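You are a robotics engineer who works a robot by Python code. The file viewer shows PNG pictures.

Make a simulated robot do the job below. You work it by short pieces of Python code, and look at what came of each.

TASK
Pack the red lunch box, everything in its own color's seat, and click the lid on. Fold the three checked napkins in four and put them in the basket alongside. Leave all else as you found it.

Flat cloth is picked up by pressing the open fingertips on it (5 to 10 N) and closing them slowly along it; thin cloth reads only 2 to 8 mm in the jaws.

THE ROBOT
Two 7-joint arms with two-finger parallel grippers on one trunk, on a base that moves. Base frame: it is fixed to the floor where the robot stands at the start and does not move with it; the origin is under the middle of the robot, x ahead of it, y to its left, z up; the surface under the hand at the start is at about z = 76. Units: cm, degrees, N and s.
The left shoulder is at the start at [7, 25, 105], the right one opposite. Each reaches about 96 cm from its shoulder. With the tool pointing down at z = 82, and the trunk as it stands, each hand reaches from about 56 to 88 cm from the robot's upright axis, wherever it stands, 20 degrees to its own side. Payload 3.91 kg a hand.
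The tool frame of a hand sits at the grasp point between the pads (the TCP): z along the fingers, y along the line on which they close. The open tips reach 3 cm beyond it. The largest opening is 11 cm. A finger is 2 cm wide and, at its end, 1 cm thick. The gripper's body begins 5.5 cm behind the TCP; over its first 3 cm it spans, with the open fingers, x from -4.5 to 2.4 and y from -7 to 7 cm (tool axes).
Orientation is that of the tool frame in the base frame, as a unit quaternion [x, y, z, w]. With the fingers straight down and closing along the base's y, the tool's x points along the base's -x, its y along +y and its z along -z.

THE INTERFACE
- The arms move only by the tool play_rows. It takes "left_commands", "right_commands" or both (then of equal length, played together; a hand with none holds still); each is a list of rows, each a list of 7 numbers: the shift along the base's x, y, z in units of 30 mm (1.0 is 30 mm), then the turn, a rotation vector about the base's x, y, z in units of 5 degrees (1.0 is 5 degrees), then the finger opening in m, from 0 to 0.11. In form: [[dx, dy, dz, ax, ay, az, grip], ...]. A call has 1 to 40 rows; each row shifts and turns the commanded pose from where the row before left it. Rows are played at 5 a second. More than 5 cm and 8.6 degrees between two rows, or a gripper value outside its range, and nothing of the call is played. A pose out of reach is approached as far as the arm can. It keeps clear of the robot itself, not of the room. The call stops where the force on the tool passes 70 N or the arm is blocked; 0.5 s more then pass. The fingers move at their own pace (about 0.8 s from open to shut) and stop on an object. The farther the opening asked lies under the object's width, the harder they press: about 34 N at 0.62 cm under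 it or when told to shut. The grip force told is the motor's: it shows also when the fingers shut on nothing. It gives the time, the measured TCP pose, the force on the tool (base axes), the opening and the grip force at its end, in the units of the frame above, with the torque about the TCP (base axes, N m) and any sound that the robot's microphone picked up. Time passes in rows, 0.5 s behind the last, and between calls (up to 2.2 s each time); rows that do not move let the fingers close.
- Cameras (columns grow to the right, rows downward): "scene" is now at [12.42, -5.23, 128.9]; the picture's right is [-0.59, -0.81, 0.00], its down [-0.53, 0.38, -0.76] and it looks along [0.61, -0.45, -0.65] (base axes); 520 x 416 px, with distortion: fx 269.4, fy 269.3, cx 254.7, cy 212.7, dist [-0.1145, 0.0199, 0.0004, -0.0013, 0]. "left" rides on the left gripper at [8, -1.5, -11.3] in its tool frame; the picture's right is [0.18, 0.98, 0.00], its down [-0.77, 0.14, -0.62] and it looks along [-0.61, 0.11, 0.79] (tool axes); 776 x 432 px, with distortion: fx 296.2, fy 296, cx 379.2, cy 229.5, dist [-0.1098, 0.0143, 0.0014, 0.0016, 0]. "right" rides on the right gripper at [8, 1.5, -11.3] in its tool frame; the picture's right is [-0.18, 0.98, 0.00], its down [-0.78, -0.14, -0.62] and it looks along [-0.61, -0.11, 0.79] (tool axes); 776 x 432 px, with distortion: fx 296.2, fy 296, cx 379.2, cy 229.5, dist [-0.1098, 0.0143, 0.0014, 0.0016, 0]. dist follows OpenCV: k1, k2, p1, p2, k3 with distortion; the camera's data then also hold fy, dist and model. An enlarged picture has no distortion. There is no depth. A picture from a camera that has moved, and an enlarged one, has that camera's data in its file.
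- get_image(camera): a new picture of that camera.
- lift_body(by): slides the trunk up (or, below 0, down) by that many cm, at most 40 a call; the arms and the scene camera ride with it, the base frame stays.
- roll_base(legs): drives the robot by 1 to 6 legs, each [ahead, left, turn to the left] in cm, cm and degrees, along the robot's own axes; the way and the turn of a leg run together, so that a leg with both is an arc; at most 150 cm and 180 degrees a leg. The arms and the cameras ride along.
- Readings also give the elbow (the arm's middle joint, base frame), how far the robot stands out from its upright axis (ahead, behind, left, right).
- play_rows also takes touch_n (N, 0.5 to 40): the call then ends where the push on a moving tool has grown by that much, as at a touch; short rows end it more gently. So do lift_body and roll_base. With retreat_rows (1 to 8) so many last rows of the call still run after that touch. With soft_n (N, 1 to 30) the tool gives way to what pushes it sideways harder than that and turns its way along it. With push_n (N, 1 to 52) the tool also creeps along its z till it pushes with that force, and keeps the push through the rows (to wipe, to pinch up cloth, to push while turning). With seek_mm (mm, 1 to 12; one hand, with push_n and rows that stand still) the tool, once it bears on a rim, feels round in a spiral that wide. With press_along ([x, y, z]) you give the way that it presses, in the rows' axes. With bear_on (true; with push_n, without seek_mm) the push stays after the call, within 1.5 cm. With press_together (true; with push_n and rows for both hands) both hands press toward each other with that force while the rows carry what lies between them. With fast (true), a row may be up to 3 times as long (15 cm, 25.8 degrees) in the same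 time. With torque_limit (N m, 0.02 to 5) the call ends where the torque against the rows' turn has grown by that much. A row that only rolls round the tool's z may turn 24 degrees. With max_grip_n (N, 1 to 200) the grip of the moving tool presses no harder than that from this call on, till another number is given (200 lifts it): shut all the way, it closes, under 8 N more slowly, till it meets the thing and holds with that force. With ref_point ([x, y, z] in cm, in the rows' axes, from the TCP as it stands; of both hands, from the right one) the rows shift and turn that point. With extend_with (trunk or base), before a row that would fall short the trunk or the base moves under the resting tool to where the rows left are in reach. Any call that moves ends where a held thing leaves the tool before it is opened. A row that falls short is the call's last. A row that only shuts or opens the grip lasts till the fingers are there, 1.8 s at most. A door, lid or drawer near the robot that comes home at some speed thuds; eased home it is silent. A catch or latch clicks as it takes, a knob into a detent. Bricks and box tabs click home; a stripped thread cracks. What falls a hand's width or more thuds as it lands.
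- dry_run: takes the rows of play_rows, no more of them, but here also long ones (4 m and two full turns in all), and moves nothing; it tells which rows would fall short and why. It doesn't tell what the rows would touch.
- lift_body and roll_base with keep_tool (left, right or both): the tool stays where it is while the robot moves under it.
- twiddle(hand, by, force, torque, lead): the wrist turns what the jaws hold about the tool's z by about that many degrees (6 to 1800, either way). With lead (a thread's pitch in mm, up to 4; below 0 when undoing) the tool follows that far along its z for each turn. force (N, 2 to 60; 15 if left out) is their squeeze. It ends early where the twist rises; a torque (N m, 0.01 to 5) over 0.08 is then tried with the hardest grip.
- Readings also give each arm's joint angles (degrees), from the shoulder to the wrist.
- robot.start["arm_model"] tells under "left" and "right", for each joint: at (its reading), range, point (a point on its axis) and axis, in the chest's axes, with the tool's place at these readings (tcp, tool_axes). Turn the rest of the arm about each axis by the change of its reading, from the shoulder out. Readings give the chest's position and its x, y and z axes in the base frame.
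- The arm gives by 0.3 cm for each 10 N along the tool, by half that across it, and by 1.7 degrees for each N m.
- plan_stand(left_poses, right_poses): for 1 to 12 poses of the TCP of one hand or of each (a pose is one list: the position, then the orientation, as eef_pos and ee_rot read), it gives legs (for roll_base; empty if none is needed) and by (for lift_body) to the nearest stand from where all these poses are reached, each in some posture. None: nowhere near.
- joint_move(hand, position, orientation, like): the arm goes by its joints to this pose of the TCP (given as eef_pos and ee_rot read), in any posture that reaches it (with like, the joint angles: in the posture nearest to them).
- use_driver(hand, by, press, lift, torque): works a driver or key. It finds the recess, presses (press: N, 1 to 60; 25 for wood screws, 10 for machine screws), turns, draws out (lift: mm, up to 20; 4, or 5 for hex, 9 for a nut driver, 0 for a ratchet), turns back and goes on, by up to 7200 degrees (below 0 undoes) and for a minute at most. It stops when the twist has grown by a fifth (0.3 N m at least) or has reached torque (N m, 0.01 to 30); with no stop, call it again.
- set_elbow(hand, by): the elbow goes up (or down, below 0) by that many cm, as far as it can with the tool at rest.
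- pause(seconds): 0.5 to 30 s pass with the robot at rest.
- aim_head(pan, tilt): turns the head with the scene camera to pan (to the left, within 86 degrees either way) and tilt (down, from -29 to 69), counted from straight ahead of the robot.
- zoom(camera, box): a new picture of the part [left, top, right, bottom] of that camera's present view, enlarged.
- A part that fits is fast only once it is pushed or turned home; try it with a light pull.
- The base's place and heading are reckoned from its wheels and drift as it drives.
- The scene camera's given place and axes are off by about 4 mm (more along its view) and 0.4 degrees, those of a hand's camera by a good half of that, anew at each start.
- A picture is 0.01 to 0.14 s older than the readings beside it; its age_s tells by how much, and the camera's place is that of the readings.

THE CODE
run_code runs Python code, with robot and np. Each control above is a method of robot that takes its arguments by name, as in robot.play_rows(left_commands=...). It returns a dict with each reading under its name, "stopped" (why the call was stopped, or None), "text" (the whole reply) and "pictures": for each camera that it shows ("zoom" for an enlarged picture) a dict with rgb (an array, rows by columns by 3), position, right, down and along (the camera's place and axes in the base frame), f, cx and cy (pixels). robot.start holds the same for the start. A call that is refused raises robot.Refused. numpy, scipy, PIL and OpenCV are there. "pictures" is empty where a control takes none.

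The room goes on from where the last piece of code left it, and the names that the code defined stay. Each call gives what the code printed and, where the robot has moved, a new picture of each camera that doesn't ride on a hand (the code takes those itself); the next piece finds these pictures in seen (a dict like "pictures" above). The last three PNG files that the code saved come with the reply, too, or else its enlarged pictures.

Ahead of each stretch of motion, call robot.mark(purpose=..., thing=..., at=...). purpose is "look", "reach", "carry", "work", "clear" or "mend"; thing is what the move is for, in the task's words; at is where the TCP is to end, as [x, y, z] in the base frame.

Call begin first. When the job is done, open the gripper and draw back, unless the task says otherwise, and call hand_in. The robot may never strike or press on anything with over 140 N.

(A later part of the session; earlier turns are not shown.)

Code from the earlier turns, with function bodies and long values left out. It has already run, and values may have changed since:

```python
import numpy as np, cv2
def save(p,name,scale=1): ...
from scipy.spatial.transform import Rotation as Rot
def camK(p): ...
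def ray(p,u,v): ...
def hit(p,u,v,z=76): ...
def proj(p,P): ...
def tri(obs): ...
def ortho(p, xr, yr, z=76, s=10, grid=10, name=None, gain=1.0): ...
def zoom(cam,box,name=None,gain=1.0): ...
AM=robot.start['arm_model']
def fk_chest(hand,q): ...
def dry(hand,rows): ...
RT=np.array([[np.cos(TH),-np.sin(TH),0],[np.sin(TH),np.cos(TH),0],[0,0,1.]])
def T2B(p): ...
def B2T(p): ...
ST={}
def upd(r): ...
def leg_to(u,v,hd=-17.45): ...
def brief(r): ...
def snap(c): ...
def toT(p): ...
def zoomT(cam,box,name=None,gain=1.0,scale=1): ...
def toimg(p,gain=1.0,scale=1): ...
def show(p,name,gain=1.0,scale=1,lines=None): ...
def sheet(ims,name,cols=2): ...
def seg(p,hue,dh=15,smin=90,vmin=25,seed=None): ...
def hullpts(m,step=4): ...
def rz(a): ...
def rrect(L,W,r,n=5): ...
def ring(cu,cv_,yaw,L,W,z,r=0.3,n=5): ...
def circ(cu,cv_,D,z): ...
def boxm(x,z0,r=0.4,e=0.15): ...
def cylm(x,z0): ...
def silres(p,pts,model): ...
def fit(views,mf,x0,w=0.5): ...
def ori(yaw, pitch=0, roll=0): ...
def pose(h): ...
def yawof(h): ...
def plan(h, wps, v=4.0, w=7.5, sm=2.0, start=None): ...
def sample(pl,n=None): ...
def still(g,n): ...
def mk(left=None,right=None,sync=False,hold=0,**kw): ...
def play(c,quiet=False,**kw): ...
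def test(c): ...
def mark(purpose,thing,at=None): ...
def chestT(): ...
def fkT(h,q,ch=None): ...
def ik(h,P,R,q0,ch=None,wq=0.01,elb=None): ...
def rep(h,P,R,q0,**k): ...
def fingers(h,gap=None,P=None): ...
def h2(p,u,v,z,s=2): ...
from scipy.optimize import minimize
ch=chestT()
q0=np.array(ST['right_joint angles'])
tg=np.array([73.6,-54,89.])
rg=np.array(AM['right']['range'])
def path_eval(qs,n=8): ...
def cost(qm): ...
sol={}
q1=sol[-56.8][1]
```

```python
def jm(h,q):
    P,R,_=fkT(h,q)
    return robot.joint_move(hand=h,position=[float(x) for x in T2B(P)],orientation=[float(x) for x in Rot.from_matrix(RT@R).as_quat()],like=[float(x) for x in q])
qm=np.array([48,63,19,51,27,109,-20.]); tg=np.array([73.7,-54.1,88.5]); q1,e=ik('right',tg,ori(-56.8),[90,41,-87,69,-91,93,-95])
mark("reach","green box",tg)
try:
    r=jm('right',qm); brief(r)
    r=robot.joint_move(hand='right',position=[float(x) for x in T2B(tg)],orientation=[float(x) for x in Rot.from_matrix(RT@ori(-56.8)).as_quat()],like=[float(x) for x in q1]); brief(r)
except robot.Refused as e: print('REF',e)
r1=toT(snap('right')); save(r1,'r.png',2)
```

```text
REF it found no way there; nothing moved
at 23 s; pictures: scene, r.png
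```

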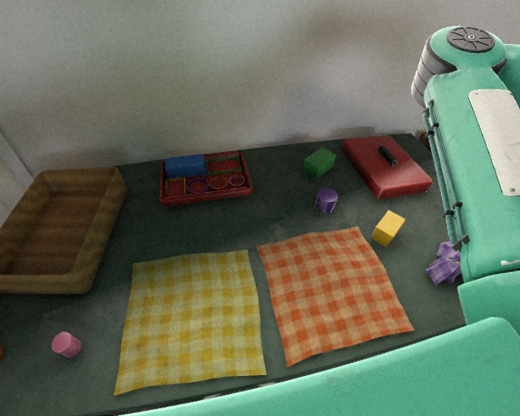

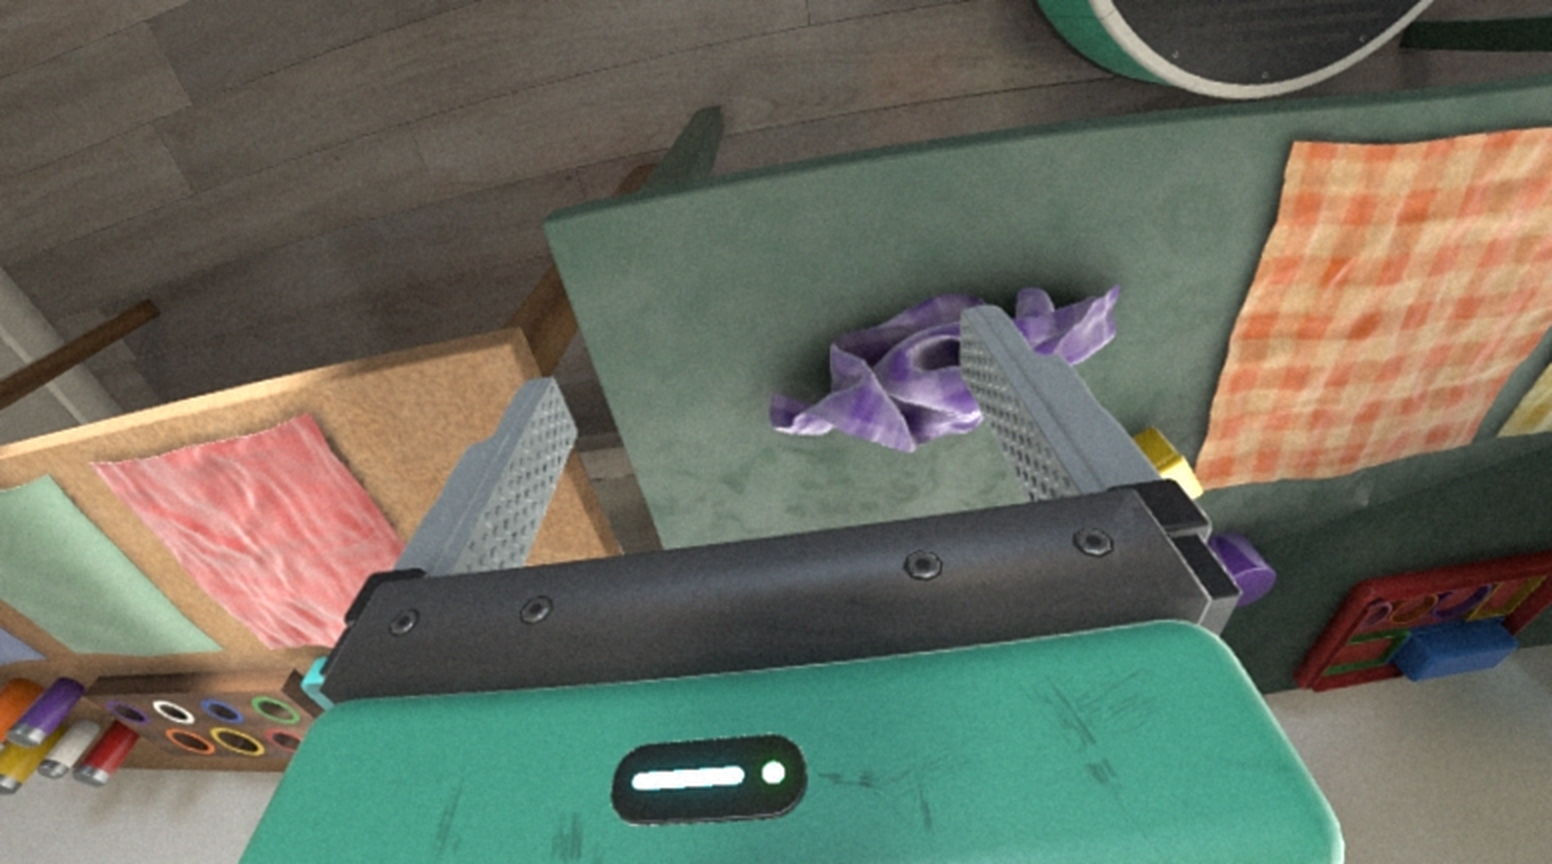

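```python
def rows_from(start,poses,g):
    p,R=start; out=[]
    for q,Rq in poses:
        q=np.array(q,float); Rq=ori(Rq) if np.isscalar(Rq) else Rq
        out.append([float(x) for x in(*(T2B(q-p)/3),*(T2B(np.degrees(Rot.from_matrix(Rq@R.T).as_rotvec()))/5),g)]); p,R=q,Rq
    return out
import time
t0=time.time()
for via in[(60,-70,110),(65,-60,120),(50,-90,115)]:
  for pit in(60,90,120,140):
    for yaw in(0,-40,60):
        poses=[(via,ori(yaw,pit)),((73.7,-54.1,88.5),-56.8),((71.8,-11.2,88),-60)]
        t=dry('right',rows_from(pose('right'),poses,0.085)); print(via,pit,yaw,t[:150])
print(time.time()-t0)
```

```text
(60, -70, 110) 60 0 right hand would fall short: row 2, 3 (row 2: joint 2, 7 at its end (1 is at the shoulder); short by 7.7 cm and 20.0 degrees; another posture of the a
(60, -70, 110) 60 -40 right hand would fall short: row 2, 3 (row 2: the arm would meet the robot's body; short by 10.0 cm and 21.0 degrees; another posture of the arm reach
(60, -70, 110) 60 60 right hand would fall short: row 2, 3 (row 2: joint 2, 7 at its end (1 is at the shoulder); short by 5.0 cm and 21.0 degrees; another posture of the a
(60, -70, 110) 90 0 right hand would fall short: row 2, 3 (row 2: the arm would meet the robot's body; short by 7.6 cm and 26.0 degrees; another posture of the arm reache
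(60, -70, 110) 90 -40 right hand would fall short: row 2, 3 (row 2: the arm would meet the robot's body; short by 7.7 cm and 24.0 degrees; another posture of the arm reache
(60, -70, 110) 90 60 right hand would fall short: row 2, 3 (row 2: the arm would meet the robot's body; short by 19.4 cm and 88.0 degrees; another posture of the arm reach
(60, -70, 110) 120 0 right hand would fall short: row 2, 3 (row 2: joint 3, 5 at its end (1 is at the shoulder); short by 26.2 cm and 111.0 degrees; another posture of the
(60, -70, 110) 120 -40 right hand would fall short: row 2, 3 (row 2: joint 7 at its end (1 is at the shoulder); short by 6.3 cm and 25.0 degrees; another posture of the arm 
(60, -70, 110) 120 60 right hand would fall short: row 2, 3 (row 2: joint 3, 5 at its end (1 is at the shoulder); short by 28.9 cm and 143.0 degrees; another posture of the
(60, -70, 110) 140 0 right hand would fall short: row 1, 2, 3 (row 1: joint 3, 6 at its end (1 is at the shoulder); short by 4.1 cm and 14.0 degrees; another posture of th
(60, -70, 110) 140 -40 right hand would fall short: row 1, 2, 3 (row 1: joint 3, 6 at its end (1 is at the shoulder); short by 4.2 cm and 14.0 degrees; another posture of th
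(60, -70, 110) 140 60 right hand would fall short: row 1, 2, 3 (row 1: joint 3, 5, 6 at its end (1 is at the shoulder); short by 4.8 cm and 17.0 degrees; another posture of
(65, -60, 120) 60 0 right hand would fall short: row 2, 3 (row 2: joint 2, 7 at its end (1 is at the shoulder); short by 10.6 cm and 25.0 degrees; another posture of the 
(65, -60, 120) 60 -40 right hand would fall short: row 2, 3 (row 2: the arm would meet the robot's body; short by 17.1 cm and 32.0 degrees; another posture of the arm reach
(65, -60, 120) 60 60 right hand would fall short: row 2, 3 (row 2: joint 2, 7 at its end (1 is at the shoulder); short by 6.2 cm and 24.0 degrees; another posture of the a
(65, -60, 120) 90 0 right hand would fall short: row 2, 3 (row 2: the arm would meet the robot's body; short by 26.0 cm and 80.0 degrees; another posture of the arm reach
(65, -60, 120) 90 -40 right hand would fall short: row 2, 3 (row 2: the arm would meet the robot's body; short by 11.3 cm and 31.0 degrees; another posture of the arm reach
(65, -60, 120) 90 60 right hand would fall short: row 2, 3 (row 2: the arm would meet the robot's body; short by 29.4 cm and 120.0 degrees; another posture of the arm reac
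(65, -60, 120) 120 0 right hand would fall short: row 1, 2, 3 (row 1: joint 3, 5 at its end (1 is at the shoulder); short by 3.0 cm and 7.0 degrees; another posture of the
(65, -60, 120) 120 -40 right hand would fall short: row 1, 2, 3 (row 1: joint 3, 5 at its end (1 is at the shoulder); short by 2.5 cm and 6.0 degrees; another posture of the
(65, -60, 120) 120 60 right hand would fall short: row 1, 2, 3 (row 1: joint 3, 5 at its end (1 is at the shoulder); short by 7.0 cm and 17.0 degrees; another posture of th
(65, -60, 120) 140 0 right hand would fall short: row 1, 2, 3 (row 1: joint 3, 5 at its end (1 is at the shoulder); short by 7.5 cm and 19.0 degrees; another posture of th
(65, -60, 120) 140 -40 right hand would fall short: row 1, 2, 3 (row 1: joint 3, 5 at its end (1 is at the shoulder); short by 5.8 cm and 15.0 degrees; another posture of th
(65, -60, 120) 140 60 right hand would fall short: row 1, 2, 3 (row 1: joint 3, 5 at its end (1 is at the shoulder); short by 15.5 cm and 41.0 degrees; another posture of t
(50, -90, 115) 60 0 right hand would fall short: row 2, 3 (row 2: joint 2, 7 at its end (1 is at the shoulder); short by 8.8 cm and 14.0 degrees; another posture of the a
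(50, -90, 115) 60 -40 right hand would fall short: row 2, 3 (row 2: the arm would meet the robot's body; short by 11.2 cm and 13.0 degrees; another posture of the arm reach
(50, -90, 115) 60 60 right hand would fall short: row 2, 3 (row 2: joint 2, 7 at its end (1 is at the shoulder); short by 6.6 cm and 16.0 degrees; another posture of the a
(50, -90, 115) 90 0 right hand would fall short: row 2, 3 (row 2: the arm would meet the robot's body; short by 9.5 cm and 19.0 degrees; another posture of the arm reache
(50, -90, 115) 90 -40 right hand would fall short: row 2, 3 (row 2: the arm would meet the robot's body; short by 9.9 cm and 18.0 degrees; another posture of the arm reache
(50, -90, 115) 90 60 right hand would fall short: row 2, 3 (row 2: the arm would meet the robot's body; short by 18.9 cm and 52.0 degrees; another posture of the arm reach
(50, -90, 115) 120 0 right hand would fall short: row 2, 3 (row 2: the arm would meet the robot's body; short by 9.3 cm and 23.0 degrees; another posture of the arm reache
(50, -90, 115) 120 -40 right hand would fall short: row 2, 3 (row 2: the arm would meet the robot's body; short by 8.7 cm and 21.0 degrees; another posture of the arm reache
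(50, -90, 115) 120 60 right hand would fall short: row 2, 3 (row 2: joint 3, 5 at its end (1 is at the shoulder); short by 36.7 cm and 109.0 degrees; another posture of the
(50, -90, 115) 140 0 right hand would fall short: row 2, 3 (row 2: the arm would meet the robot's body; short by 9.2 cm and 26.0 degrees; another posture of the arm reache
(50, -90, 115) 140 -40 right hand would fall short: row 2, 3 (row 2: joint 7 at its end (1 is at the shoulder); short by 7.9 cm and 23.0 degrees; another posture of the arm 
(50, -90, 115) 140 60 right hand would fall short: row 2, 3 (row 2: joint 3, 5 at its end (1 is at the shoulder); short by 39.7 cm and 125.0 degrees; another posture of the
10.437699556350708
at 23 s; pictures: scene
```

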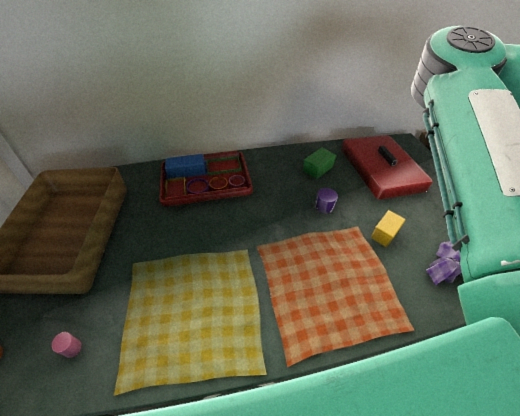

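```python
def fkv(h,Q,ch):
    m=AM[h]; n=len(Q); R=np.tile(np.eye(3),(n,1,1)); t=np.zeros((n,3)); pts=[]
    for i in range(7):
        a=np.array(m['axis'][i]);a=a/np.linalg.norm(a); p=np.array(m['point'][i]); pts.append(R@p+t)
        K=np.array([[0,-a[2],a[1]],[a[2],0,-a[0]],[-a[1],a[0],0]]); th=np.radians(Q[:,i]-m['at'][i])[:,None,None]
        Ri=np.eye(3)+np.sin(th)*K+(1-np.cos(th))*(K@K)
        t=np.einsum('nij,nj->ni',R,p-Ri@p)+t; R=R@Ri
    c,Rc=ch
    return (R@np.array(m['tcp'])+t)@Rc.T+c, Rc@R@np.array(m['tool_axes']).T, np.stack(pts,1)@Rc.T+c
def costN(x,q1,n=6):
    qs=np.vstack([q0,x.reshape(-1,7),q1]); S=np.linspace(0,1,n+1)[:,None]
    Pa,Ra,Ja=fkv('right',np.vstack([a+(b-a)*S for a,b in zip(qs[:-1],qs[1:])]),ch); c=0
    for k in range(len(qs)-1):
        sl=slice(k*(n+1),(k+1)*(n+1)); P,R,E,W=Pa[sl],Ra[sl],Ja[sl,3],Ja[sl,5]
        c+=np.linalg.norm(np.diff(P,axis=0),axis=1).sum()+0.3*np.linalg.norm(np.diff(E,axis=0),axis=1).sum()
        c+=8*np.arccos(np.clip((np.einsum('nij,nij->n',R[1:],R[:-1])-1)/2,-1,1)).sum()
        c+=3*(np.maximum(0,P[:,0]-74)**2).sum()+3*(np.maximum(0,W[:,0]-75)**2).sum()+3*(np.maximum(0,96-E[:,2])**2).sum()+3*(np.maximum(0,min(P[0,2],P[-1,2])-1-P[:,2])**2).sum()+3*(np.maximum(0,88-P[:,2])**2).sum()+3*(np.maximum(0,98-W[:,2])**2).sum()
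        d=P[-1]-P[0]; s=np.clip((P-P[0])@d/(d@d+1e-9),0,1); dev=np.linalg.norm(P-P[0]-s[:,None]*d,axis=1)
        c+=2*(np.maximum(0,dev-7)**2).sum()
    return c
bd=[(a+10,b-10) for a,b in rg]; bd[5]=(-95,95); bd[3]=(15,130)
qA,_=ik('right',tg,ori(-56.8),[90,41,-87,69,-91,93,-95]); qB,_=ik('right',tg,ori(-56.8),[91,40,-87,67,89,-94,84]); qC,_=ik('right',tg,ori(123.2),[91,40,-87,67,89,-94,-96]); qD,_=ik('right',tg,ori(123.2),[90,41,-87,69,-91,93,85])
res={}
for nm,q1,ini in[('A',qA,[[70,55,40,50,50,60,0],[70,60,-30,50,-30,40,-50]]),('D',qD,[[70,55,40,50,50,60,50],[70,60,-30,50,-30,40,70]]),('B',qB,[[80,50,60,50,70,0,50],[70,60,-20,45,40,-80,70]]),('C',qC,[[80,50,60,50,70,0,0],[70,60,-20,45,40,-80,-50]])]:
    s=minimize(costN,np.array(ini,float).ravel(),args=(q1,),method='L-BFGS-B',bounds=bd*2,options=dict(maxiter=150,eps=0.05)); res[nm]=(s.fun,s.x.reshape(-1,7),q1); print(nm,s.fun,s.x.reshape(-1,7).round())
nm=min(res,key=lambda k:res[k][0]); print(nm)
for sg in path_eval([q0,*res[nm][1],res[nm][2]],4):
    for P,R,pts in sg: print('tcp',P.round(0),'z',R[:,2].round(2),'elbow',pts[3].round(0),'wrist',pts[5].round(0))
    print()
```

```text
A 164.59864998991142 [[ 84.  15.  38. 130.   2.  95.  30.]
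 [ 58.  68. -19. 127. -17.  95. -62.]]
D 179.31902772429774 [[ 81.  11.  40.  88.   5.  95.  85.]
 [ 59.  63.  -6.  81. -15.  95.  63.]]
B 217.1796376814445 [[ 64.  54.  69.  29. 149. -58.  43.]
 [ 53.  63.   6.  25. 154. -95.  45.]]
C 220.80142984768233 [[ 64.  53.  70.  30. 150. -65. -20.]
 [ 55.  61.   5.  29. 154. -95. -62.]]
A
tcp [ 22. -86.  99.] z [-0. -0. -1.] elbow [ 45. -57. 116.] wrist [ 22. -86. 118.]
tcp [ 15. -81. 104.] z [-0.31  0.09 -0.95] elbow [ 46. -57. 113.] wrist [ 21. -83. 122.]
tcp [ 10. -74. 110.] z [-0.53  0.23 -0.81] elbow [ 46. -57. 109.] wrist [ 20. -78. 125.]
tcp [  9. -66. 115.] z [-0.64  0.4  -0.65] elbow [ 46. -57. 106.] wrist [ 21. -74. 127.]
tcp [ 11. -57. 119.] z [-0.64  0.58 -0.51] elbow [ 46. -56. 103.] wrist [ 23. -68. 129.]

tcp [ 11. -57. 119.] z [-0.64  0.58 -0.51] elbow [ 46. -56. 103.] wrist [ 23. -68. 129.]
tcp [ 13. -53. 122.] z [-0.6   0.62 -0.5 ] elbow [ 43. -65.  99.] wrist [ 24. -65. 131.]
tcp [ 17. -49. 122.] z [-0.57  0.65 -0.5 ] elbow [ 37. -72.  97.] wrist [ 28. -61. 132.]
tcp [ 23. -46. 119.] z [-0.55  0.67 -0.5 ] elbow [ 30. -77.  97.] wrist [ 34. -59. 129.]
tcp [ 28. -46. 113.] z [-0.55  0.67 -0.49] elbow [ 22. -82.  99.] wrist [ 39. -59. 122.]

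tcp [ 28. -46. 113.] z [-0.55  0.67 -0.49] elbow [ 22. -82.  99.] wrist [ 39. -59. 122.]
tcp [ 42. -44. 109.] z [-0.39  0.75 -0.54] elbow [ 28. -79.  98.] wrist [ 50. -59. 120.]
tcp [ 55. -44. 102.] z [-0.23  0.68 -0.7 ] elbow [ 32. -76. 100.] wrist [ 60. -57. 115.]
tcp [ 66. -47.  93.] z [-0.11  0.43 -0.9 ] elbow [ 37. -73. 102.] wrist [ 68. -55. 110.]
tcp [ 74. -54.  88.] z [ 0.  0. -1.] elbow [ 40. -69. 105.] wrist [ 74. -54. 108.]
at 23 s; pictures: none, as the robot has not moved
```

```python
def costM(x,q1,n=6):
    qs=np.vstack([q0,x.reshape(-1,7),q1]); S=np.linspace(0,1,n+1)[:,None]
    Pa,Ra,Ja=fkv('right',np.vstack([a+(b-a)*S for a,b in zip(qs[:-1],qs[1:])]),ch)
    return costN(x,q1,n)+1*(np.maximum(0,38-np.linalg.norm(Pa-Ja[:,1],axis=1))**2).sum()+1*(np.maximum(0,26-np.linalg.norm(Pa-Ja[:,3],axis=1))**2).sum()
s=minimize(costM,np.array([[75,35,45,85,20,85,30],[55,65,-15,80,-15,85,-50.]]).ravel(),args=(qA,),method='L-BFGS-B',bounds=bd*2,options=dict(maxiter=200,eps=0.05)); QM=s.x.reshape(-1,7); print(s.fun,QM.round())
for sg in path_eval([q0,*QM,qA],4):
    for P,R,pts in sg: print('tcp',P.round(0),'z',R[:,2].round(2),'x',R[:,0].round(1),'elbow',pts[3].round(0),'wrist',pts[5].round(0))
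    print()
```

```text
171.76792888836246 [[ 81.  14.  39.  99.   4.  95.  23.]
 [ 57.  66.  -9.  99.  -9.  95. -55.]]
tcp [ 22. -86.  99.] z [-0. -0. -1.] x [-1. -0.  0.] elbow [ 45. -57. 116.] wrist [ 22. -86. 118.]
tcp [ 18. -85. 106.] z [-0.37  0.04 -0.93] x [-0.9 -0.1  0.4] elbow [ 46. -57. 112.] wrist [ 25. -85. 123.]
tcp [ 16. -82. 113.] z [-0.69  0.09 -0.72] x [-0.7 -0.2  0.7] elbow [ 46. -56. 109.] wrist [ 29. -84. 127.]
tcp [ 18. -77. 122.] z [-0.89  0.18 -0.42] x [-0.5 -0.2  0.9] elbow [ 47. -56. 105.] wrist [ 35. -81. 130.]
tcp [ 24. -71. 129.] z [-0.94  0.32 -0.1 ] x [-0.2 -0.2  1. ] elbow [ 46. -56. 101.] wrist [ 41. -77. 131.]

tcp [ 24. -71. 129.] z [-0.94  0.32 -0.1 ] x [-0.2 -0.2  1. ] elbow [ 46. -56. 101.] wrist [ 41. -77. 131.]
tcp [ 24. -67. 132.] z [-0.85  0.52 -0.01] x [-0.2 -0.2  1. ] elbow [ 43. -64.  98.] wrist [ 40. -77. 133.]
tcp [ 28. -62. 133.] z [-0.71  0.7   0.03] x [-0.2 -0.2  1. ] elbow [ 37. -71.  96.] wrist [ 41. -76. 133.]
tcp [ 33. -59. 131.] z [-0.55  0.84  0.01] x [-0.2 -0.2  1. ] elbow [ 30. -77.  96.] wrist [ 44. -75. 131.]
tcp [ 39. -58. 125.] z [-0.38  0.92 -0.07] x [-0.3 -0.   1. ] elbow [ 23. -81.  98.] wrist [ 46. -75. 126.]

tcp [ 39. -58. 125.] z [-0.38  0.92 -0.07] x [-0.3 -0.   1. ] elbow [ 23. -81.  98.] wrist [ 46. -75. 126.]
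tcp [ 52. -53. 116.] z [-0.23  0.94 -0.25] x [-0.3  0.2  0.9] elbow [ 28. -79.  98.] wrist [ 56. -71. 121.]
tcp [ 61. -49. 105.] z [-0.14  0.82 -0.55] x [-0.3  0.5  0.8] elbow [ 33. -76.  99.] wrist [ 64. -65. 116.]
tcp [ 68. -49.  95.] z [-0.07  0.51 -0.86] x [-0.4  0.8  0.5] elbow [ 37. -73. 102.] wrist [ 70. -59. 111.]
tcp [ 74. -54.  88.] z [ 0.  0. -1.] x [-0.5  0.8 -0. ] elbow [ 40. -69. 105.] wrist [ 74. -54. 108.]
at 23 s; pictures: none, as the robot has not moved
```

```python
mark("reach","green box",tg)
try:
    for q in QM:
        r=jm('right',q); brief(r)
    r=robot.joint_move(hand='right',position=[float(x) for x in T2B(tg)],orientation=[float(x) for x in Rot.from_matrix(RT@ori(-56.8)).as_quat()],like=[float(x) for x in qA]); brief(r)
except robot.Refused as e: print('REF',e)
r1=toT(snap('right')); save(r1,'r.png',2)
```

```text
t 28.2 stopped: None
left T [34.01 25.43 85.96] F [0.0, -0.1, 0.0] tq [0.0, -0.01, -0.01] gap 6.97 gf 0.0 q [82.1, 101.3, -82.9, 135.3, -89.2, 88.3, -56.4]
right T [ 23.74 -70.97 128.83] F [0.7, -0.7, -1.1] tq [0.1, 0.12, -0.02] gap 11.0 gf 0.1 q [125.6, -9.8, 87.6, 99.7, 149.2, -107.8, -103.1]
REF it found no way there; nothing moved
at 28 s; pictures: scene, r.png
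```

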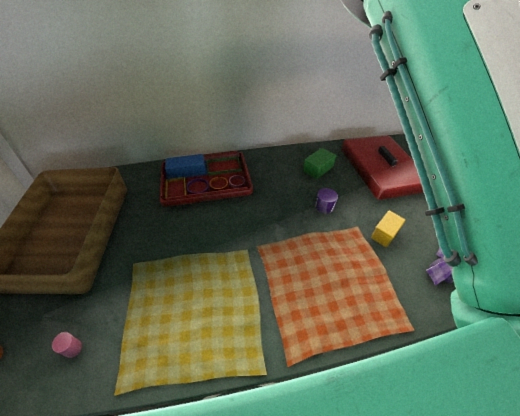

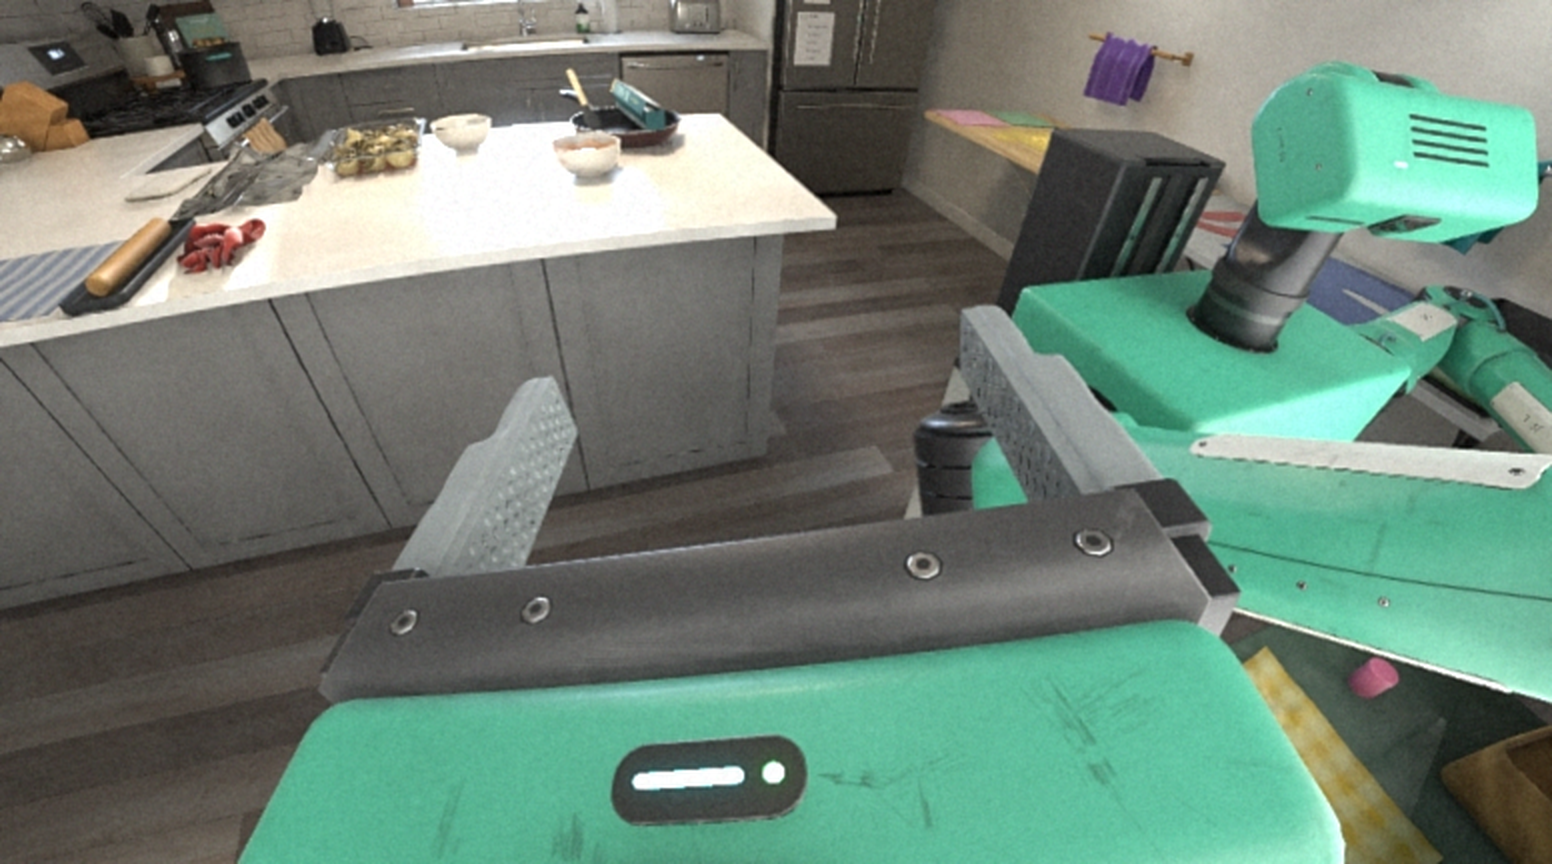

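```python
q=np.array(ST['right_joint angles']); P,R,pts=fkT('right',q); print(P.round(1),R.round(2),pts[3].round(1)); print(pose('right')[0].round(1),pose('right')[1].round(2),B2T(ST['right_elbow']).round(1))
print(fkT('right',QM[0])[1].round(2))
print(r['text'])
```

```text
[ 23.3 -70.8 129. ] [[-0.16  0.29 -0.94]
 [-0.18  0.93  0.32]
 [ 0.97  0.22 -0.1 ]] [ 40.2 -39.9 128.4]
[ 23.7 -71.  128.8] [[-0.16  0.29 -0.94]
 [-0.18  0.93  0.32]
 [ 0.97  0.22 -0.1 ]] [ 40.4 -40.3 128.3]
[[-0.17  0.29 -0.94]
 [-0.18  0.93  0.32]
 [ 0.97  0.23 -0.1 ]]
time_s: 28.2
left_eef_pos: [40.07, 14.06, 85.96]
left_ee_rot: [-0.59, 0.808, -0.001, -0.003]
left_force: [0.0, -0.1, 0.0]
left_wrist_torque: [0.0, -0.01, -0.01]
left_finger_gap: 6.97
left_finger_force: 0.0
left_joint angles: [82.1, 101.3, -82.9, 135.3, -89.2, 88.3, -56.4]
left_elbow: [15.2, 41.79, 106.1]
right_eef_pos: [1.37, -74.82, 128.83]
right_ee_rot: [0.15, 0.725, 0.279, -0.612]
right_force: [0.7, -0.7, -1.1]
right_wrist_torque: [0.1, 0.12, -0.02]
right_finger_gap: 11.0
right_finger_force: 0.1
right_joint angles: [125.6, -9.8, 87.6, 99.7, 149.2, -107.8, -103.1]
right_elbow: [26.49, -50.52, 128.28]
trunk travel left (down, up): [-48.5, 45.5]
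robot x, y, heading: [-5.2, -19.4, -17.3]
stands out: [47.0, 29.0, 72.0, 62.0]
chest position: [-4.78, -19.6, 105.02]
chest axes: [[0.9551, -0.2962, -0.0025], [0.2962, 0.9551, -0.0009], [0.0026, 0.0002, 1.0]]
head pan, tilt: [-11.9, 48.1]
at 28 s; pictures: none, as the robot has not moved
```

```python
def jac(h,q,ch):
    P,R,pts,axs=fk_chest(h,q); c,Rc=ch
    J=np.vstack([np.cross(axs,P-pts).T/100,axs.T]); return c+Rc@P,Rc@R,np.vstack([Rc@J[:3],Rc@J[3:]]),pts@Rc.T+c
def simik(h,q,poses,ch):
    q=np.array(q,float); out=[]; rg=np.array(AM[h]['range'])
    for P,R in poses:
        for it in range(6):
            p,r_,J,pts=jac(h,q,ch); e=np.r_[(P-p)/100,Rot.from_matrix(R@r_.T).as_rotvec()]
            dq=J.T@np.linalg.solve(J@J.T+1e-5*np.eye(6),e); q=np.clip(q+np.degrees(dq),rg[:,0],rg[:,1])
        out.append((q.copy(),pts,np.linalg.norm(e[:3])*100))
    return out
def jpath(qs,n=200):
    from scipy.interpolate import CubicSpline
    qs=np.array(qs); return CubicSpline(np.linspace(0,1,len(qs)),qs,bc_type='natural')(np.linspace(0,1,n))
def rows_from_joint(h,Q,g0,g1):
    P,R,_=fkv(h,Q,ch); p0,R0_=pose(h); w=np.linspace(1,0,len(Q))[:,None]; P=P+w*(p0-P[0])
    Rr=Rot.from_matrix(R); d=np.maximum(np.linalg.norm(np.diff(P,axis=0),axis=1)/4.6,np.degrees((Rr[1:]*Rr[:-1].inv()).magnitude())/8.2)
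    T=np.r_[0,np.cumsum(d)]; pl=dict(T=T,P=P,R=Rr,G=np.linspace(g0,g1,len(Q)),sm=1.5); return sample(pl),P,R
ch=chestT(); q0=np.array(ST['right_joint angles']); bd2=list(bd); bd2[5]=(-105,105)
def costH(x,q1):
    Q=jpath(np.vstack([q0,x.reshape(-1,7),q1]),25); P,R,J=fkv('right',Q,ch); E=J[:,3];W=J[:,5]
    c=np.linalg.norm(np.diff(P,axis=0),axis=1).sum()+1.0*np.linalg.norm(np.diff(E,axis=0),axis=1).sum()+30*np.arccos(np.clip((np.einsum('nij,nij->n',R[1:],R[:-1])-1)/2,-1,1)).sum()
    pen=lambda a:(np.maximum(0,a)**2).sum()
    return c+3*pen(P[:,0]-74)+3*pen(W[:,0]-75)+3*pen(98-E[:,2])+3*pen(88-P[:,2])+pen(38-np.linalg.norm(P-J[:,1],axis=1))+pen(np.abs(Q[:,5])-108)+pen(Q[:,4]-155)+pen(P[:,2]-150)
cand={}
for nm,q1 in[('B',qB),('C',qC)]:
    ini=np.array([q0+(q1-q0)*s for s in(1/3,2/3)])
    s=minimize(costH,ini.ravel(),args=(q1,),method='L-BFGS-B',bounds=bd2*2,options=dict(maxiter=150,eps=0.05)); print(nm,s.fun,s.x.reshape(-1,7).round())
    Q=jpath(np.vstack([q0,s.x.reshape(-1,7),q1]),120); rows,P,R=rows_from_joint('right',Q,0.11,0.085); cand[nm]=(rows,P,R,Q)
    o=simik('right',q0,list(zip(P,R)),ch)
    for k in range(0,120,12): print(P[k].round(),R[k][:,2].round(1),'q',o[k][0].round(),'elb',o[k][1][3].round(),'wr',o[k][1][5].round(),round(o[k][2],1))
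    print(o[-1][0].round(),len(rows))
    if len(rows)<40: print(dry('right',rows+rows_from((P[-1],R[-1]),[((71.8,-11.2,88),R[-1])],0.085)))
```

```text
B 300.53316473546187 [[  95.    7.   72.  130.   69. -104.  -63.]
 [  79.   38.  -17.  122.   15. -105.   34.]]
[ 24. -71. 129.] [-0.9  0.3 -0.1] q [ 125.  -10.   88.   99.  150. -108. -103.] elb [ 40. -40. 128.] wr [ 42. -77. 131.] 0.0
[ 23. -71. 129.] [-0.8  0.4  0.5] q [ 113.   -6.   87.  110.  127. -104.  -98.] elb [ 45. -42. 121.] wr [ 38. -79. 120.] 0.0
[ 25. -72. 131.] [-0.3  0.4  0.9] q [ 102.   -2.   84.  120.  103. -101.  -87.] elb [ 47. -45. 114.] wr [ 31. -79. 114.] 0.0
[ 28. -73. 132.] [0.2 0.2 0.9] q [  95.    4.   76.  128.   78. -102.  -70.] elb [ 48. -50. 109.] wr [ 24. -78. 114.] 0.0
[ 31. -72. 136.] [0.6 0.1 0.8] q [  93.   10.   59.  132.   49. -108.  -49.] elb [ 47. -54. 108.] wr [ 19. -74. 121.] 0.0
[ 37. -68. 139.] [ 0.9 -0.1  0.5] q [  93.   10.   37.  132.   18. -112.  -31.] elb [ 47. -53. 109.] wr [ 20. -66. 130.] 0.0
[ 48. -60. 138.] [ 0.9 -0.3  0.2] q [  85.    2.   18.  127.   -8. -108.  -18.] elb [ 48. -47. 103.] wr [ 30. -56. 134.] 0.0
[ 61. -54. 128.] [ 0.9 -0.3 -0.1] q [  72.   -6.    9.  117.  -23. -102.   -7.] elb [ 46. -41.  95.] wr [ 43. -48. 131.] 0.0
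[ 71. -51. 112.] [ 0.8 -0.3 -0.5] q [  62.  -10.   10.  102.  -30. -104.    1.] elb [ 44. -38.  89.] wr [ 56. -45. 123.] 0.0
[ 74. -52.  97.] [ 0.4 -0.2 -0.9] q [  60.  -11.   18.   85.  -35. -113.   11.] elb [ 43. -38.  87.] wr [ 67. -48. 114.] 0.0
[  69.  -14.   42.   67.  -51. -115.   23.] 41
C 255.95625462530984 [[  88.   13.   41.   91.  151. -105. -128.]
 [  85.   35.  -11.   75.  116. -105. -137.]]
[ 24. -71. 129.] [-0.9  0.3 -0.1] q [ 125.  -10.   88.   99.  150. -108. -103.] elb [ 40. -40. 128.] wr [ 42. -77. 131.] 0.0
[ 24. -71. 129.] [-0.9  0.5 -0. ] q [ 122.   -5.   85.   97.  147. -113. -100.] elb [ 42. -43. 127.] wr [ 41. -80. 130.] 0.0
[ 25. -70. 132.] [-0.8  0.6  0. ] q [ 115.   -3.   77.   95.  144. -115. -102.] elb [ 44. -45. 123.] wr [ 41. -81. 131.] 0.2
[ 29. -67. 135.] [-0.7  0.7  0.1] q [ 104.    1.   62.   92.  141. -115. -110.] elb [ 47. -47. 116.] wr [ 43. -80. 133.] 0.2
[ 35. -63. 138.] [-0.6  0.8  0.1] q [  94.    7.   46.   87.  135. -115. -120.] elb [ 47. -51. 109.] wr [ 46. -78. 135.] 0.1
[ 43. -57. 139.] [-0.3  0.9  0.1] q [  88.   16.   29.   82.  125. -115. -129.] elb [ 46. -56. 106.] wr [ 50. -75. 137.] 0.1
[ 53. -53. 136.] [-0.1  1.  -0.1] q [  85.   23.   13.   77.  112. -115. -133.] elb [ 45. -61. 104.] wr [ 54. -72. 138.] 0.0
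[ 62. -50. 128.] [ 0.1  0.9 -0.4] q [  84.   27.   -2.   73.   99. -115. -131.] elb [ 44. -63. 103.] wr [ 60. -67. 136.] 0.0
[ 69. -48. 117.] [ 0.2  0.7 -0.7] q [  80.   28.  -17.   70.   85. -115. -123.] elb [ 44. -63. 101.] wr [ 66. -61. 130.] 0.0
[ 73. -49. 102.] [ 0.1  0.4 -0.9] q [  74.   29.  -30.   68.   70. -115. -113.] elb [ 43. -63.  97.] wr [ 71. -56. 120.] 0.0
[  68.   31.  -41.   67.   56. -114. -103.] 29
every row is in reach
at 28 s; pictures: scene
```

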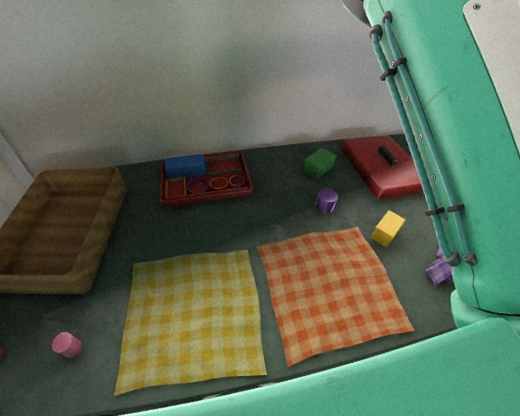

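```python
Q=cand['C'][3][:114]; rows,P,R=rows_from_joint('right',Q,0.11,0.085); print(P[-1].round(1),R[-1][:,2].round(2))
mark("reach","green box",P[-1])
c={'right_commands':rows}
if test(c): r=play(c)
print('elbow',B2T(ST['right_elbow']))
r1=toT(snap('right')); save(r1,'r.png',2)
```

```text
[ 74.  -50.7  95.7] [ 0.06  0.2  -0.98]
27 rows: every row is in reach
t 34.7 stopped: None
left T [34.   25.39 85.98] F [0.1, 0.2, 0.0] tq [-0.03, 0.01, 0.01] gap 6.97 gf 0.0 q [82.5, 101.4, -82.9, 135.4, -89.0, 88.5, -56.4]
right T [ 73.77 -50.88  95.74] F [0.6, -0.7, -0.5] tq [0.1, 0.06, 0.03] gap 8.61 gf 0.1 q [80.3, 37.5, -55.6, 69.5, 80.7, -104.7, -103.9]
right joints allow a turn about the tool's z of: [280.0, -60.0]
elbow [ 40.70044218 -68.11996849 100.49      ]
at 35 s; pictures: scene, r.png
```

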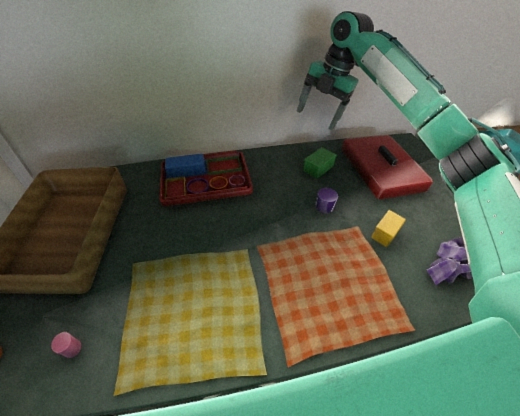

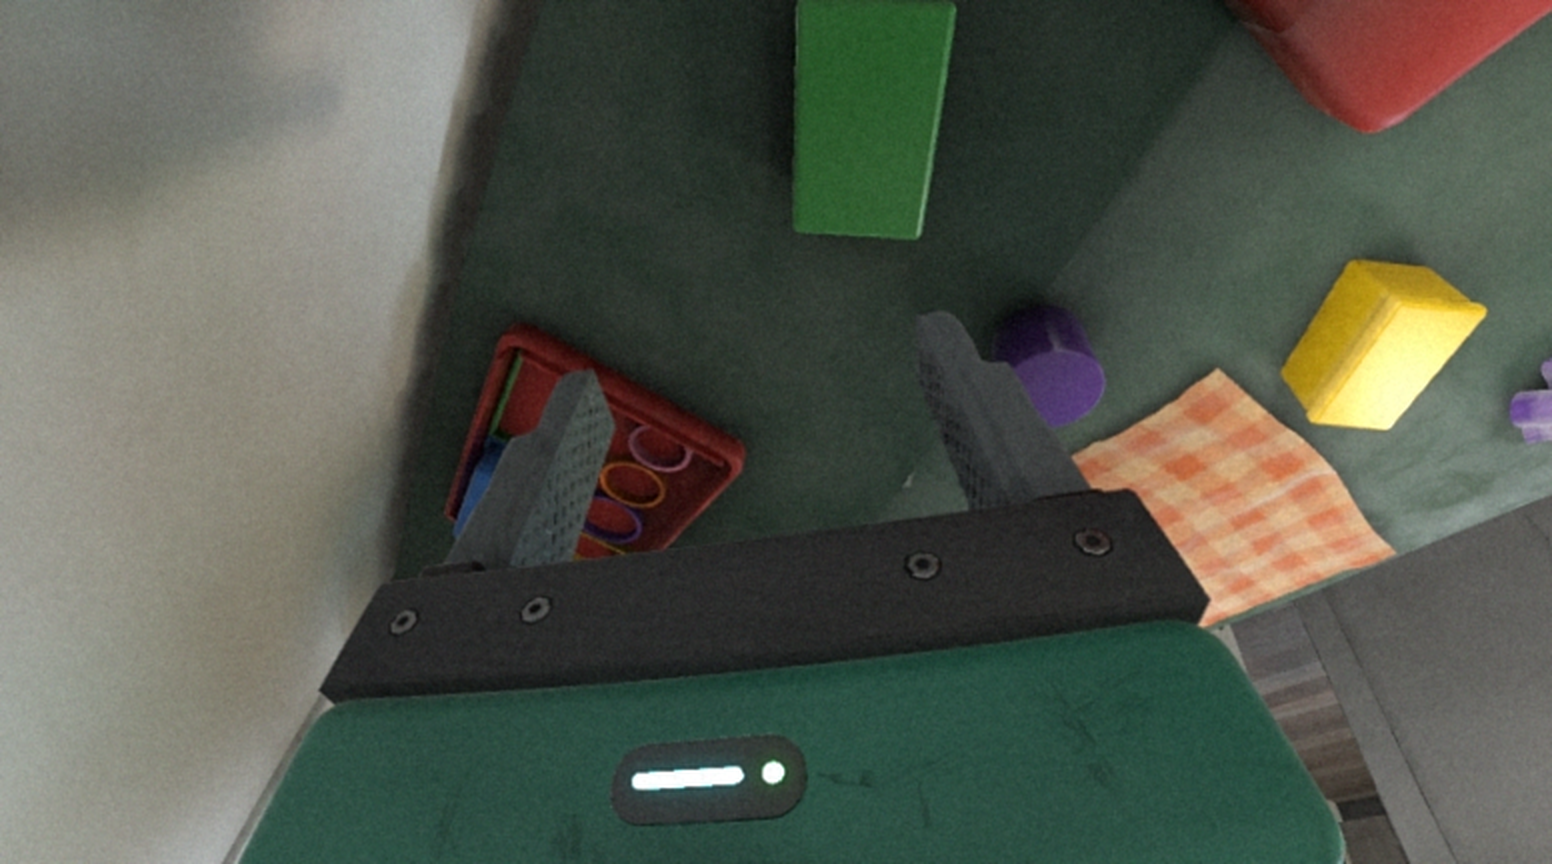

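```python
l4=zoomT('left',[260,30,500,245])
xo,e=fit([(l4,hullpts(seg(l4,12,8,110)))],lambda x:cylm([x[0],x[1],4.2,3.8],75.8),[34,25.3]); print('orange',xo.round(2),e)
x,e=fit([(l4,hullpts(seg(l4,12,8,110)))],lambda x:cylm(x,75.8),[34,25.3,4.2,3.8]); print('orange',x.round(2),e)
print(hit(r1,793/2,233/2,80.1),hit(r1,921/2,238/2,80.1),hit(r1,797/2,3/2,80.1),hit(r1,955/2,4/2,80.1))
```

```text
orange [33.95 25.43] 2.6285361230242
orange [33.94 25.52  4.45  3.65] 0.5822304349718332
[ 73.34891347 -48.57319234  80.1       ] [ 68.67131961 -51.7916402   80.1       ] [ 78.2596826  -56.09829513  80.1       ] [ 73.64847349 -59.23605781  80.1       ]
at 35 s; pictures: 123_zoom.png
```

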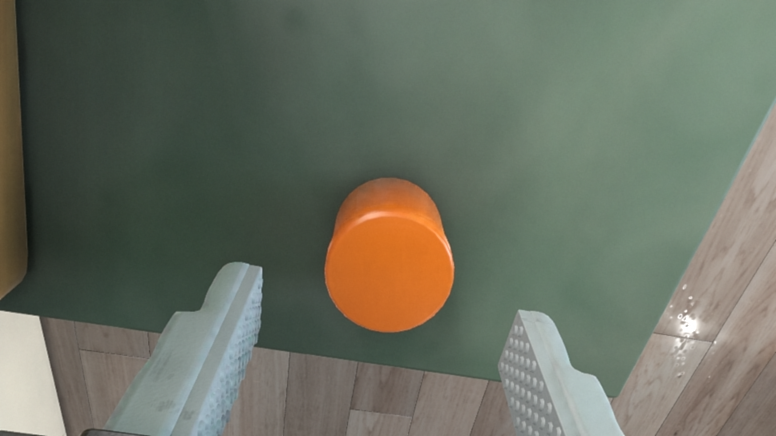

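```python
mark("reach","orange can and green box",(33.9,25.35,80.7))
c=mk(left=[((33.9,25.35,80.7),90,0.062,2)],right=[((73.5,-53.9,86.5),123.3,0.08,3)])
if test(c): r=play(c)
r=play({'left_commands':still(0.0,3)},max_grip_n=12)
gO=pose('left')
r2=zoomT('right',[270,10,540,250])
vg2=(r2,hullpts(seg(r2,62,14,110)))
for z0 in(75.8,76.2):
    x,e=fit([vg2],lambda x:boxm([x[0],x[1],x[2],x[3],x[4],4.35],z0,0.3,0.1),[73.5,-53.9,-56.7,8.9,5.46]); print('green',z0,x.round(2),e)
show(r2,'r.png',1.3,2,boxm([*x,4.35],z0,0.3,0.1)+fingers('right'))
l4=zoomT('left',[260,100,500,300],'l.png',1.2)
print('elbow',B2T(ST['right_elbow']))
```

```text
6 rows: every row is in reach
t 36.4 stopped: None
left T [33.91 25.3  80.71] F [-0.1, 0.4, 0.1] tq [-0.06, -0.02, 0.01] gap 6.29 gf 0.1 q [77.3, 100.4, -88.7, 135.1, -96.5, 80.6, -54.7]
right T [ 73.53 -53.92  86.47] F [0.0, -0.4, -0.8] tq [0.06, 0.0, 0.0] gap 8.01 gf 0.1 q [76.0, 38.3, -62.7, 69.3, 72.5, -102.8, -96.6]
left joints allow a turn about the tool's z of: [110.0, -220.0]
right joints allow a turn about the tool's z of: [270.0, -70.0]
t 38.9 stopped: None
left T [33.86 25.31 80.76] F [0.1, 0.2, 0.1] tq [-0.03, 0.02, 0.01] gap 3.98 gf 10.4 q [77.0, 100.8, -88.4, 135.4, -96.7, 80.2, -54.8]
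right T [ 73.51 -53.89  86.49] F [0.6, -0.1, -0.5] tq [0.02, 0.07, -0.01] gap 8.01 gf 0.1 q [76.0, 38.3, -62.7, 69.5, 72.6, -102.8, -96.6]
left joints allow a turn about the tool's z of: [110.0, -220.0]
green 75.8 [ 73.52 -53.86 -57.6    8.87   5.45] 1.3396845056948248
green 76.2 [ 73.58 -54.02 -57.6    8.66   5.33] 1.3404263391143307
elbow [ 39.96724631 -68.45526512  98.        ]
at 39 s; pictures: scene, r.png, l.png
```

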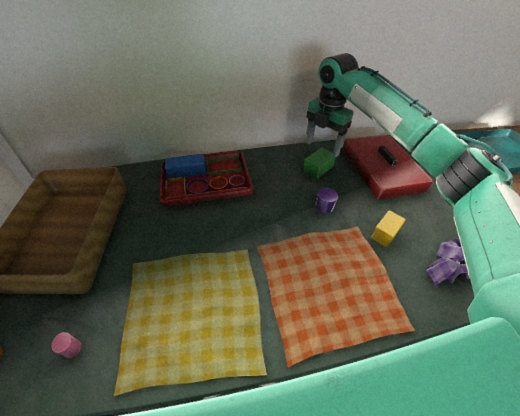

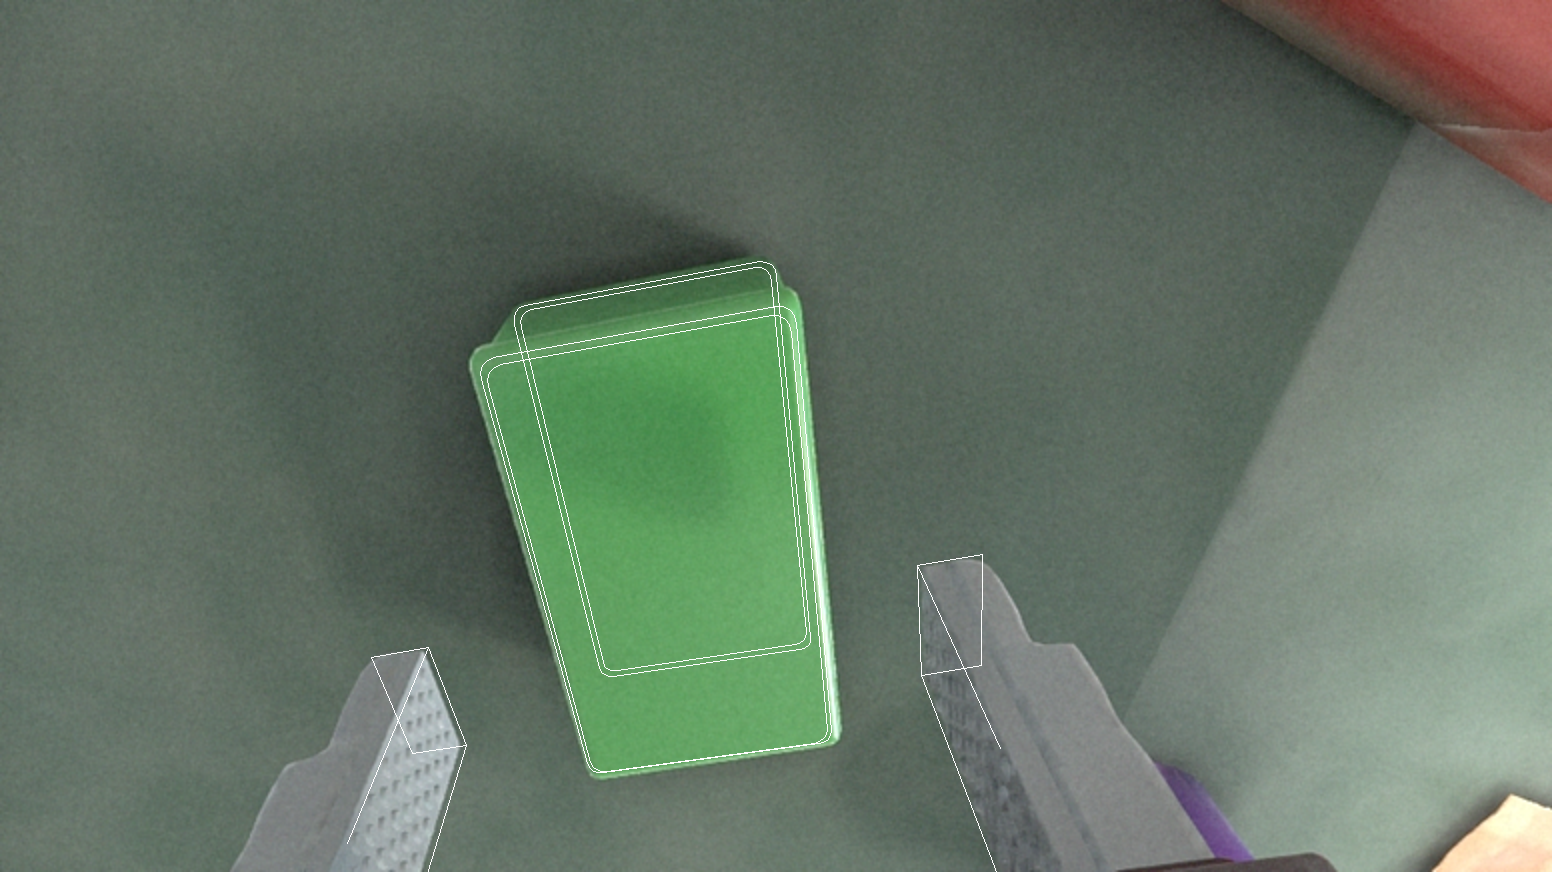

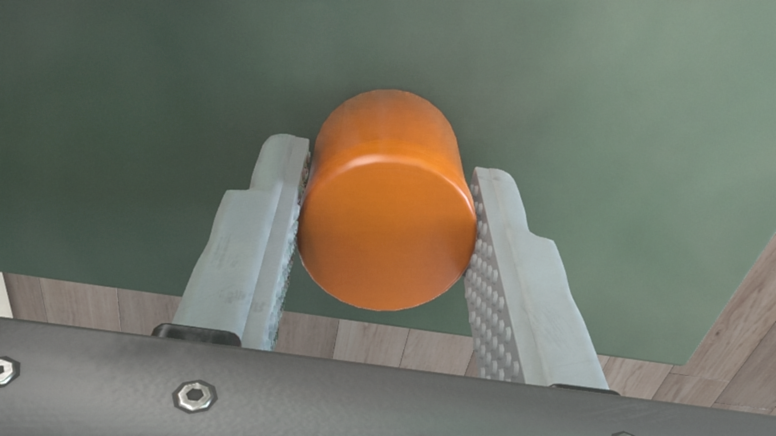

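```python
mark("carry","orange can",(71.9,-23.7,84.4))
c=mk(left=[((35,24,89),None,None,3.5),((41,16,91.5),),((62,-12,90.5),),((71.5,-23.2,86.5),),((71.9,-23.7,84.4),90,None,2)],right=[((73.53,-53.9,81.45),123,0.072,2)],v=4.5)
if test(c): r=play(c)
mark("reach","green box",(73.53,-53.9,81.45))
r=play({'right_commands':still(0.0,3)},max_grip_n=13)
gG=pose('right')
l5=zoomT('left',[230,40,530,290],'l.png',1.3,2)
s5=zoomT('scene',[150,140,260,220],'s.png',1.4,2)
r5=zoomT('right',[270,10,540,290],'r.png',1.3,1)
```

```text
19 rows: every row is in reach
t 43.9 stopped: None
left T [ 71.97 -23.68  84.29] F [0.0, 0.3, -0.5] tq [-0.05, -0.01, 0.01] gap 3.98 gf 9.7 q [86.6, 3.0, -85.0, 57.1, -95.6, 92.0, -36.5]
right T [ 73.54 -54.01  81.42] F [0.3, -0.1, -0.4] tq [0.01, 0.03, -0.01] gap 7.2 gf 0.0 q [72.2, 38.4, -63.2, 69.5, 71.0, -99.0, -96.8]
left joints allow a turn about the tool's z of: [130.0, -210.0]
right joints allow a turn about the tool's z of: [280.0, -70.0]
t 45.7 stopped: None
left T [ 71.98 -23.7   84.28] F [0.0, 0.2, -0.4] tq [-0.04, 0.0, 0.01] gap 3.98 gf 10.6 q [86.6, 3.0, -85.0, 57.1, -95.6, 92.0, -36.5]
right T [ 73.49 -53.95  81.42] F [0.2, -0.5, -0.6] tq [0.07, 0.02, 0.0] gap 5.56 gf 13.5 q [72.2, 38.3, -63.1, 69.3, 71.2, -99.2, -96.8]
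right joints allow a turn about the tool's z of: [280.0, -70.0]
at 46 s; pictures: scene, l.png, s.png, r.png
```

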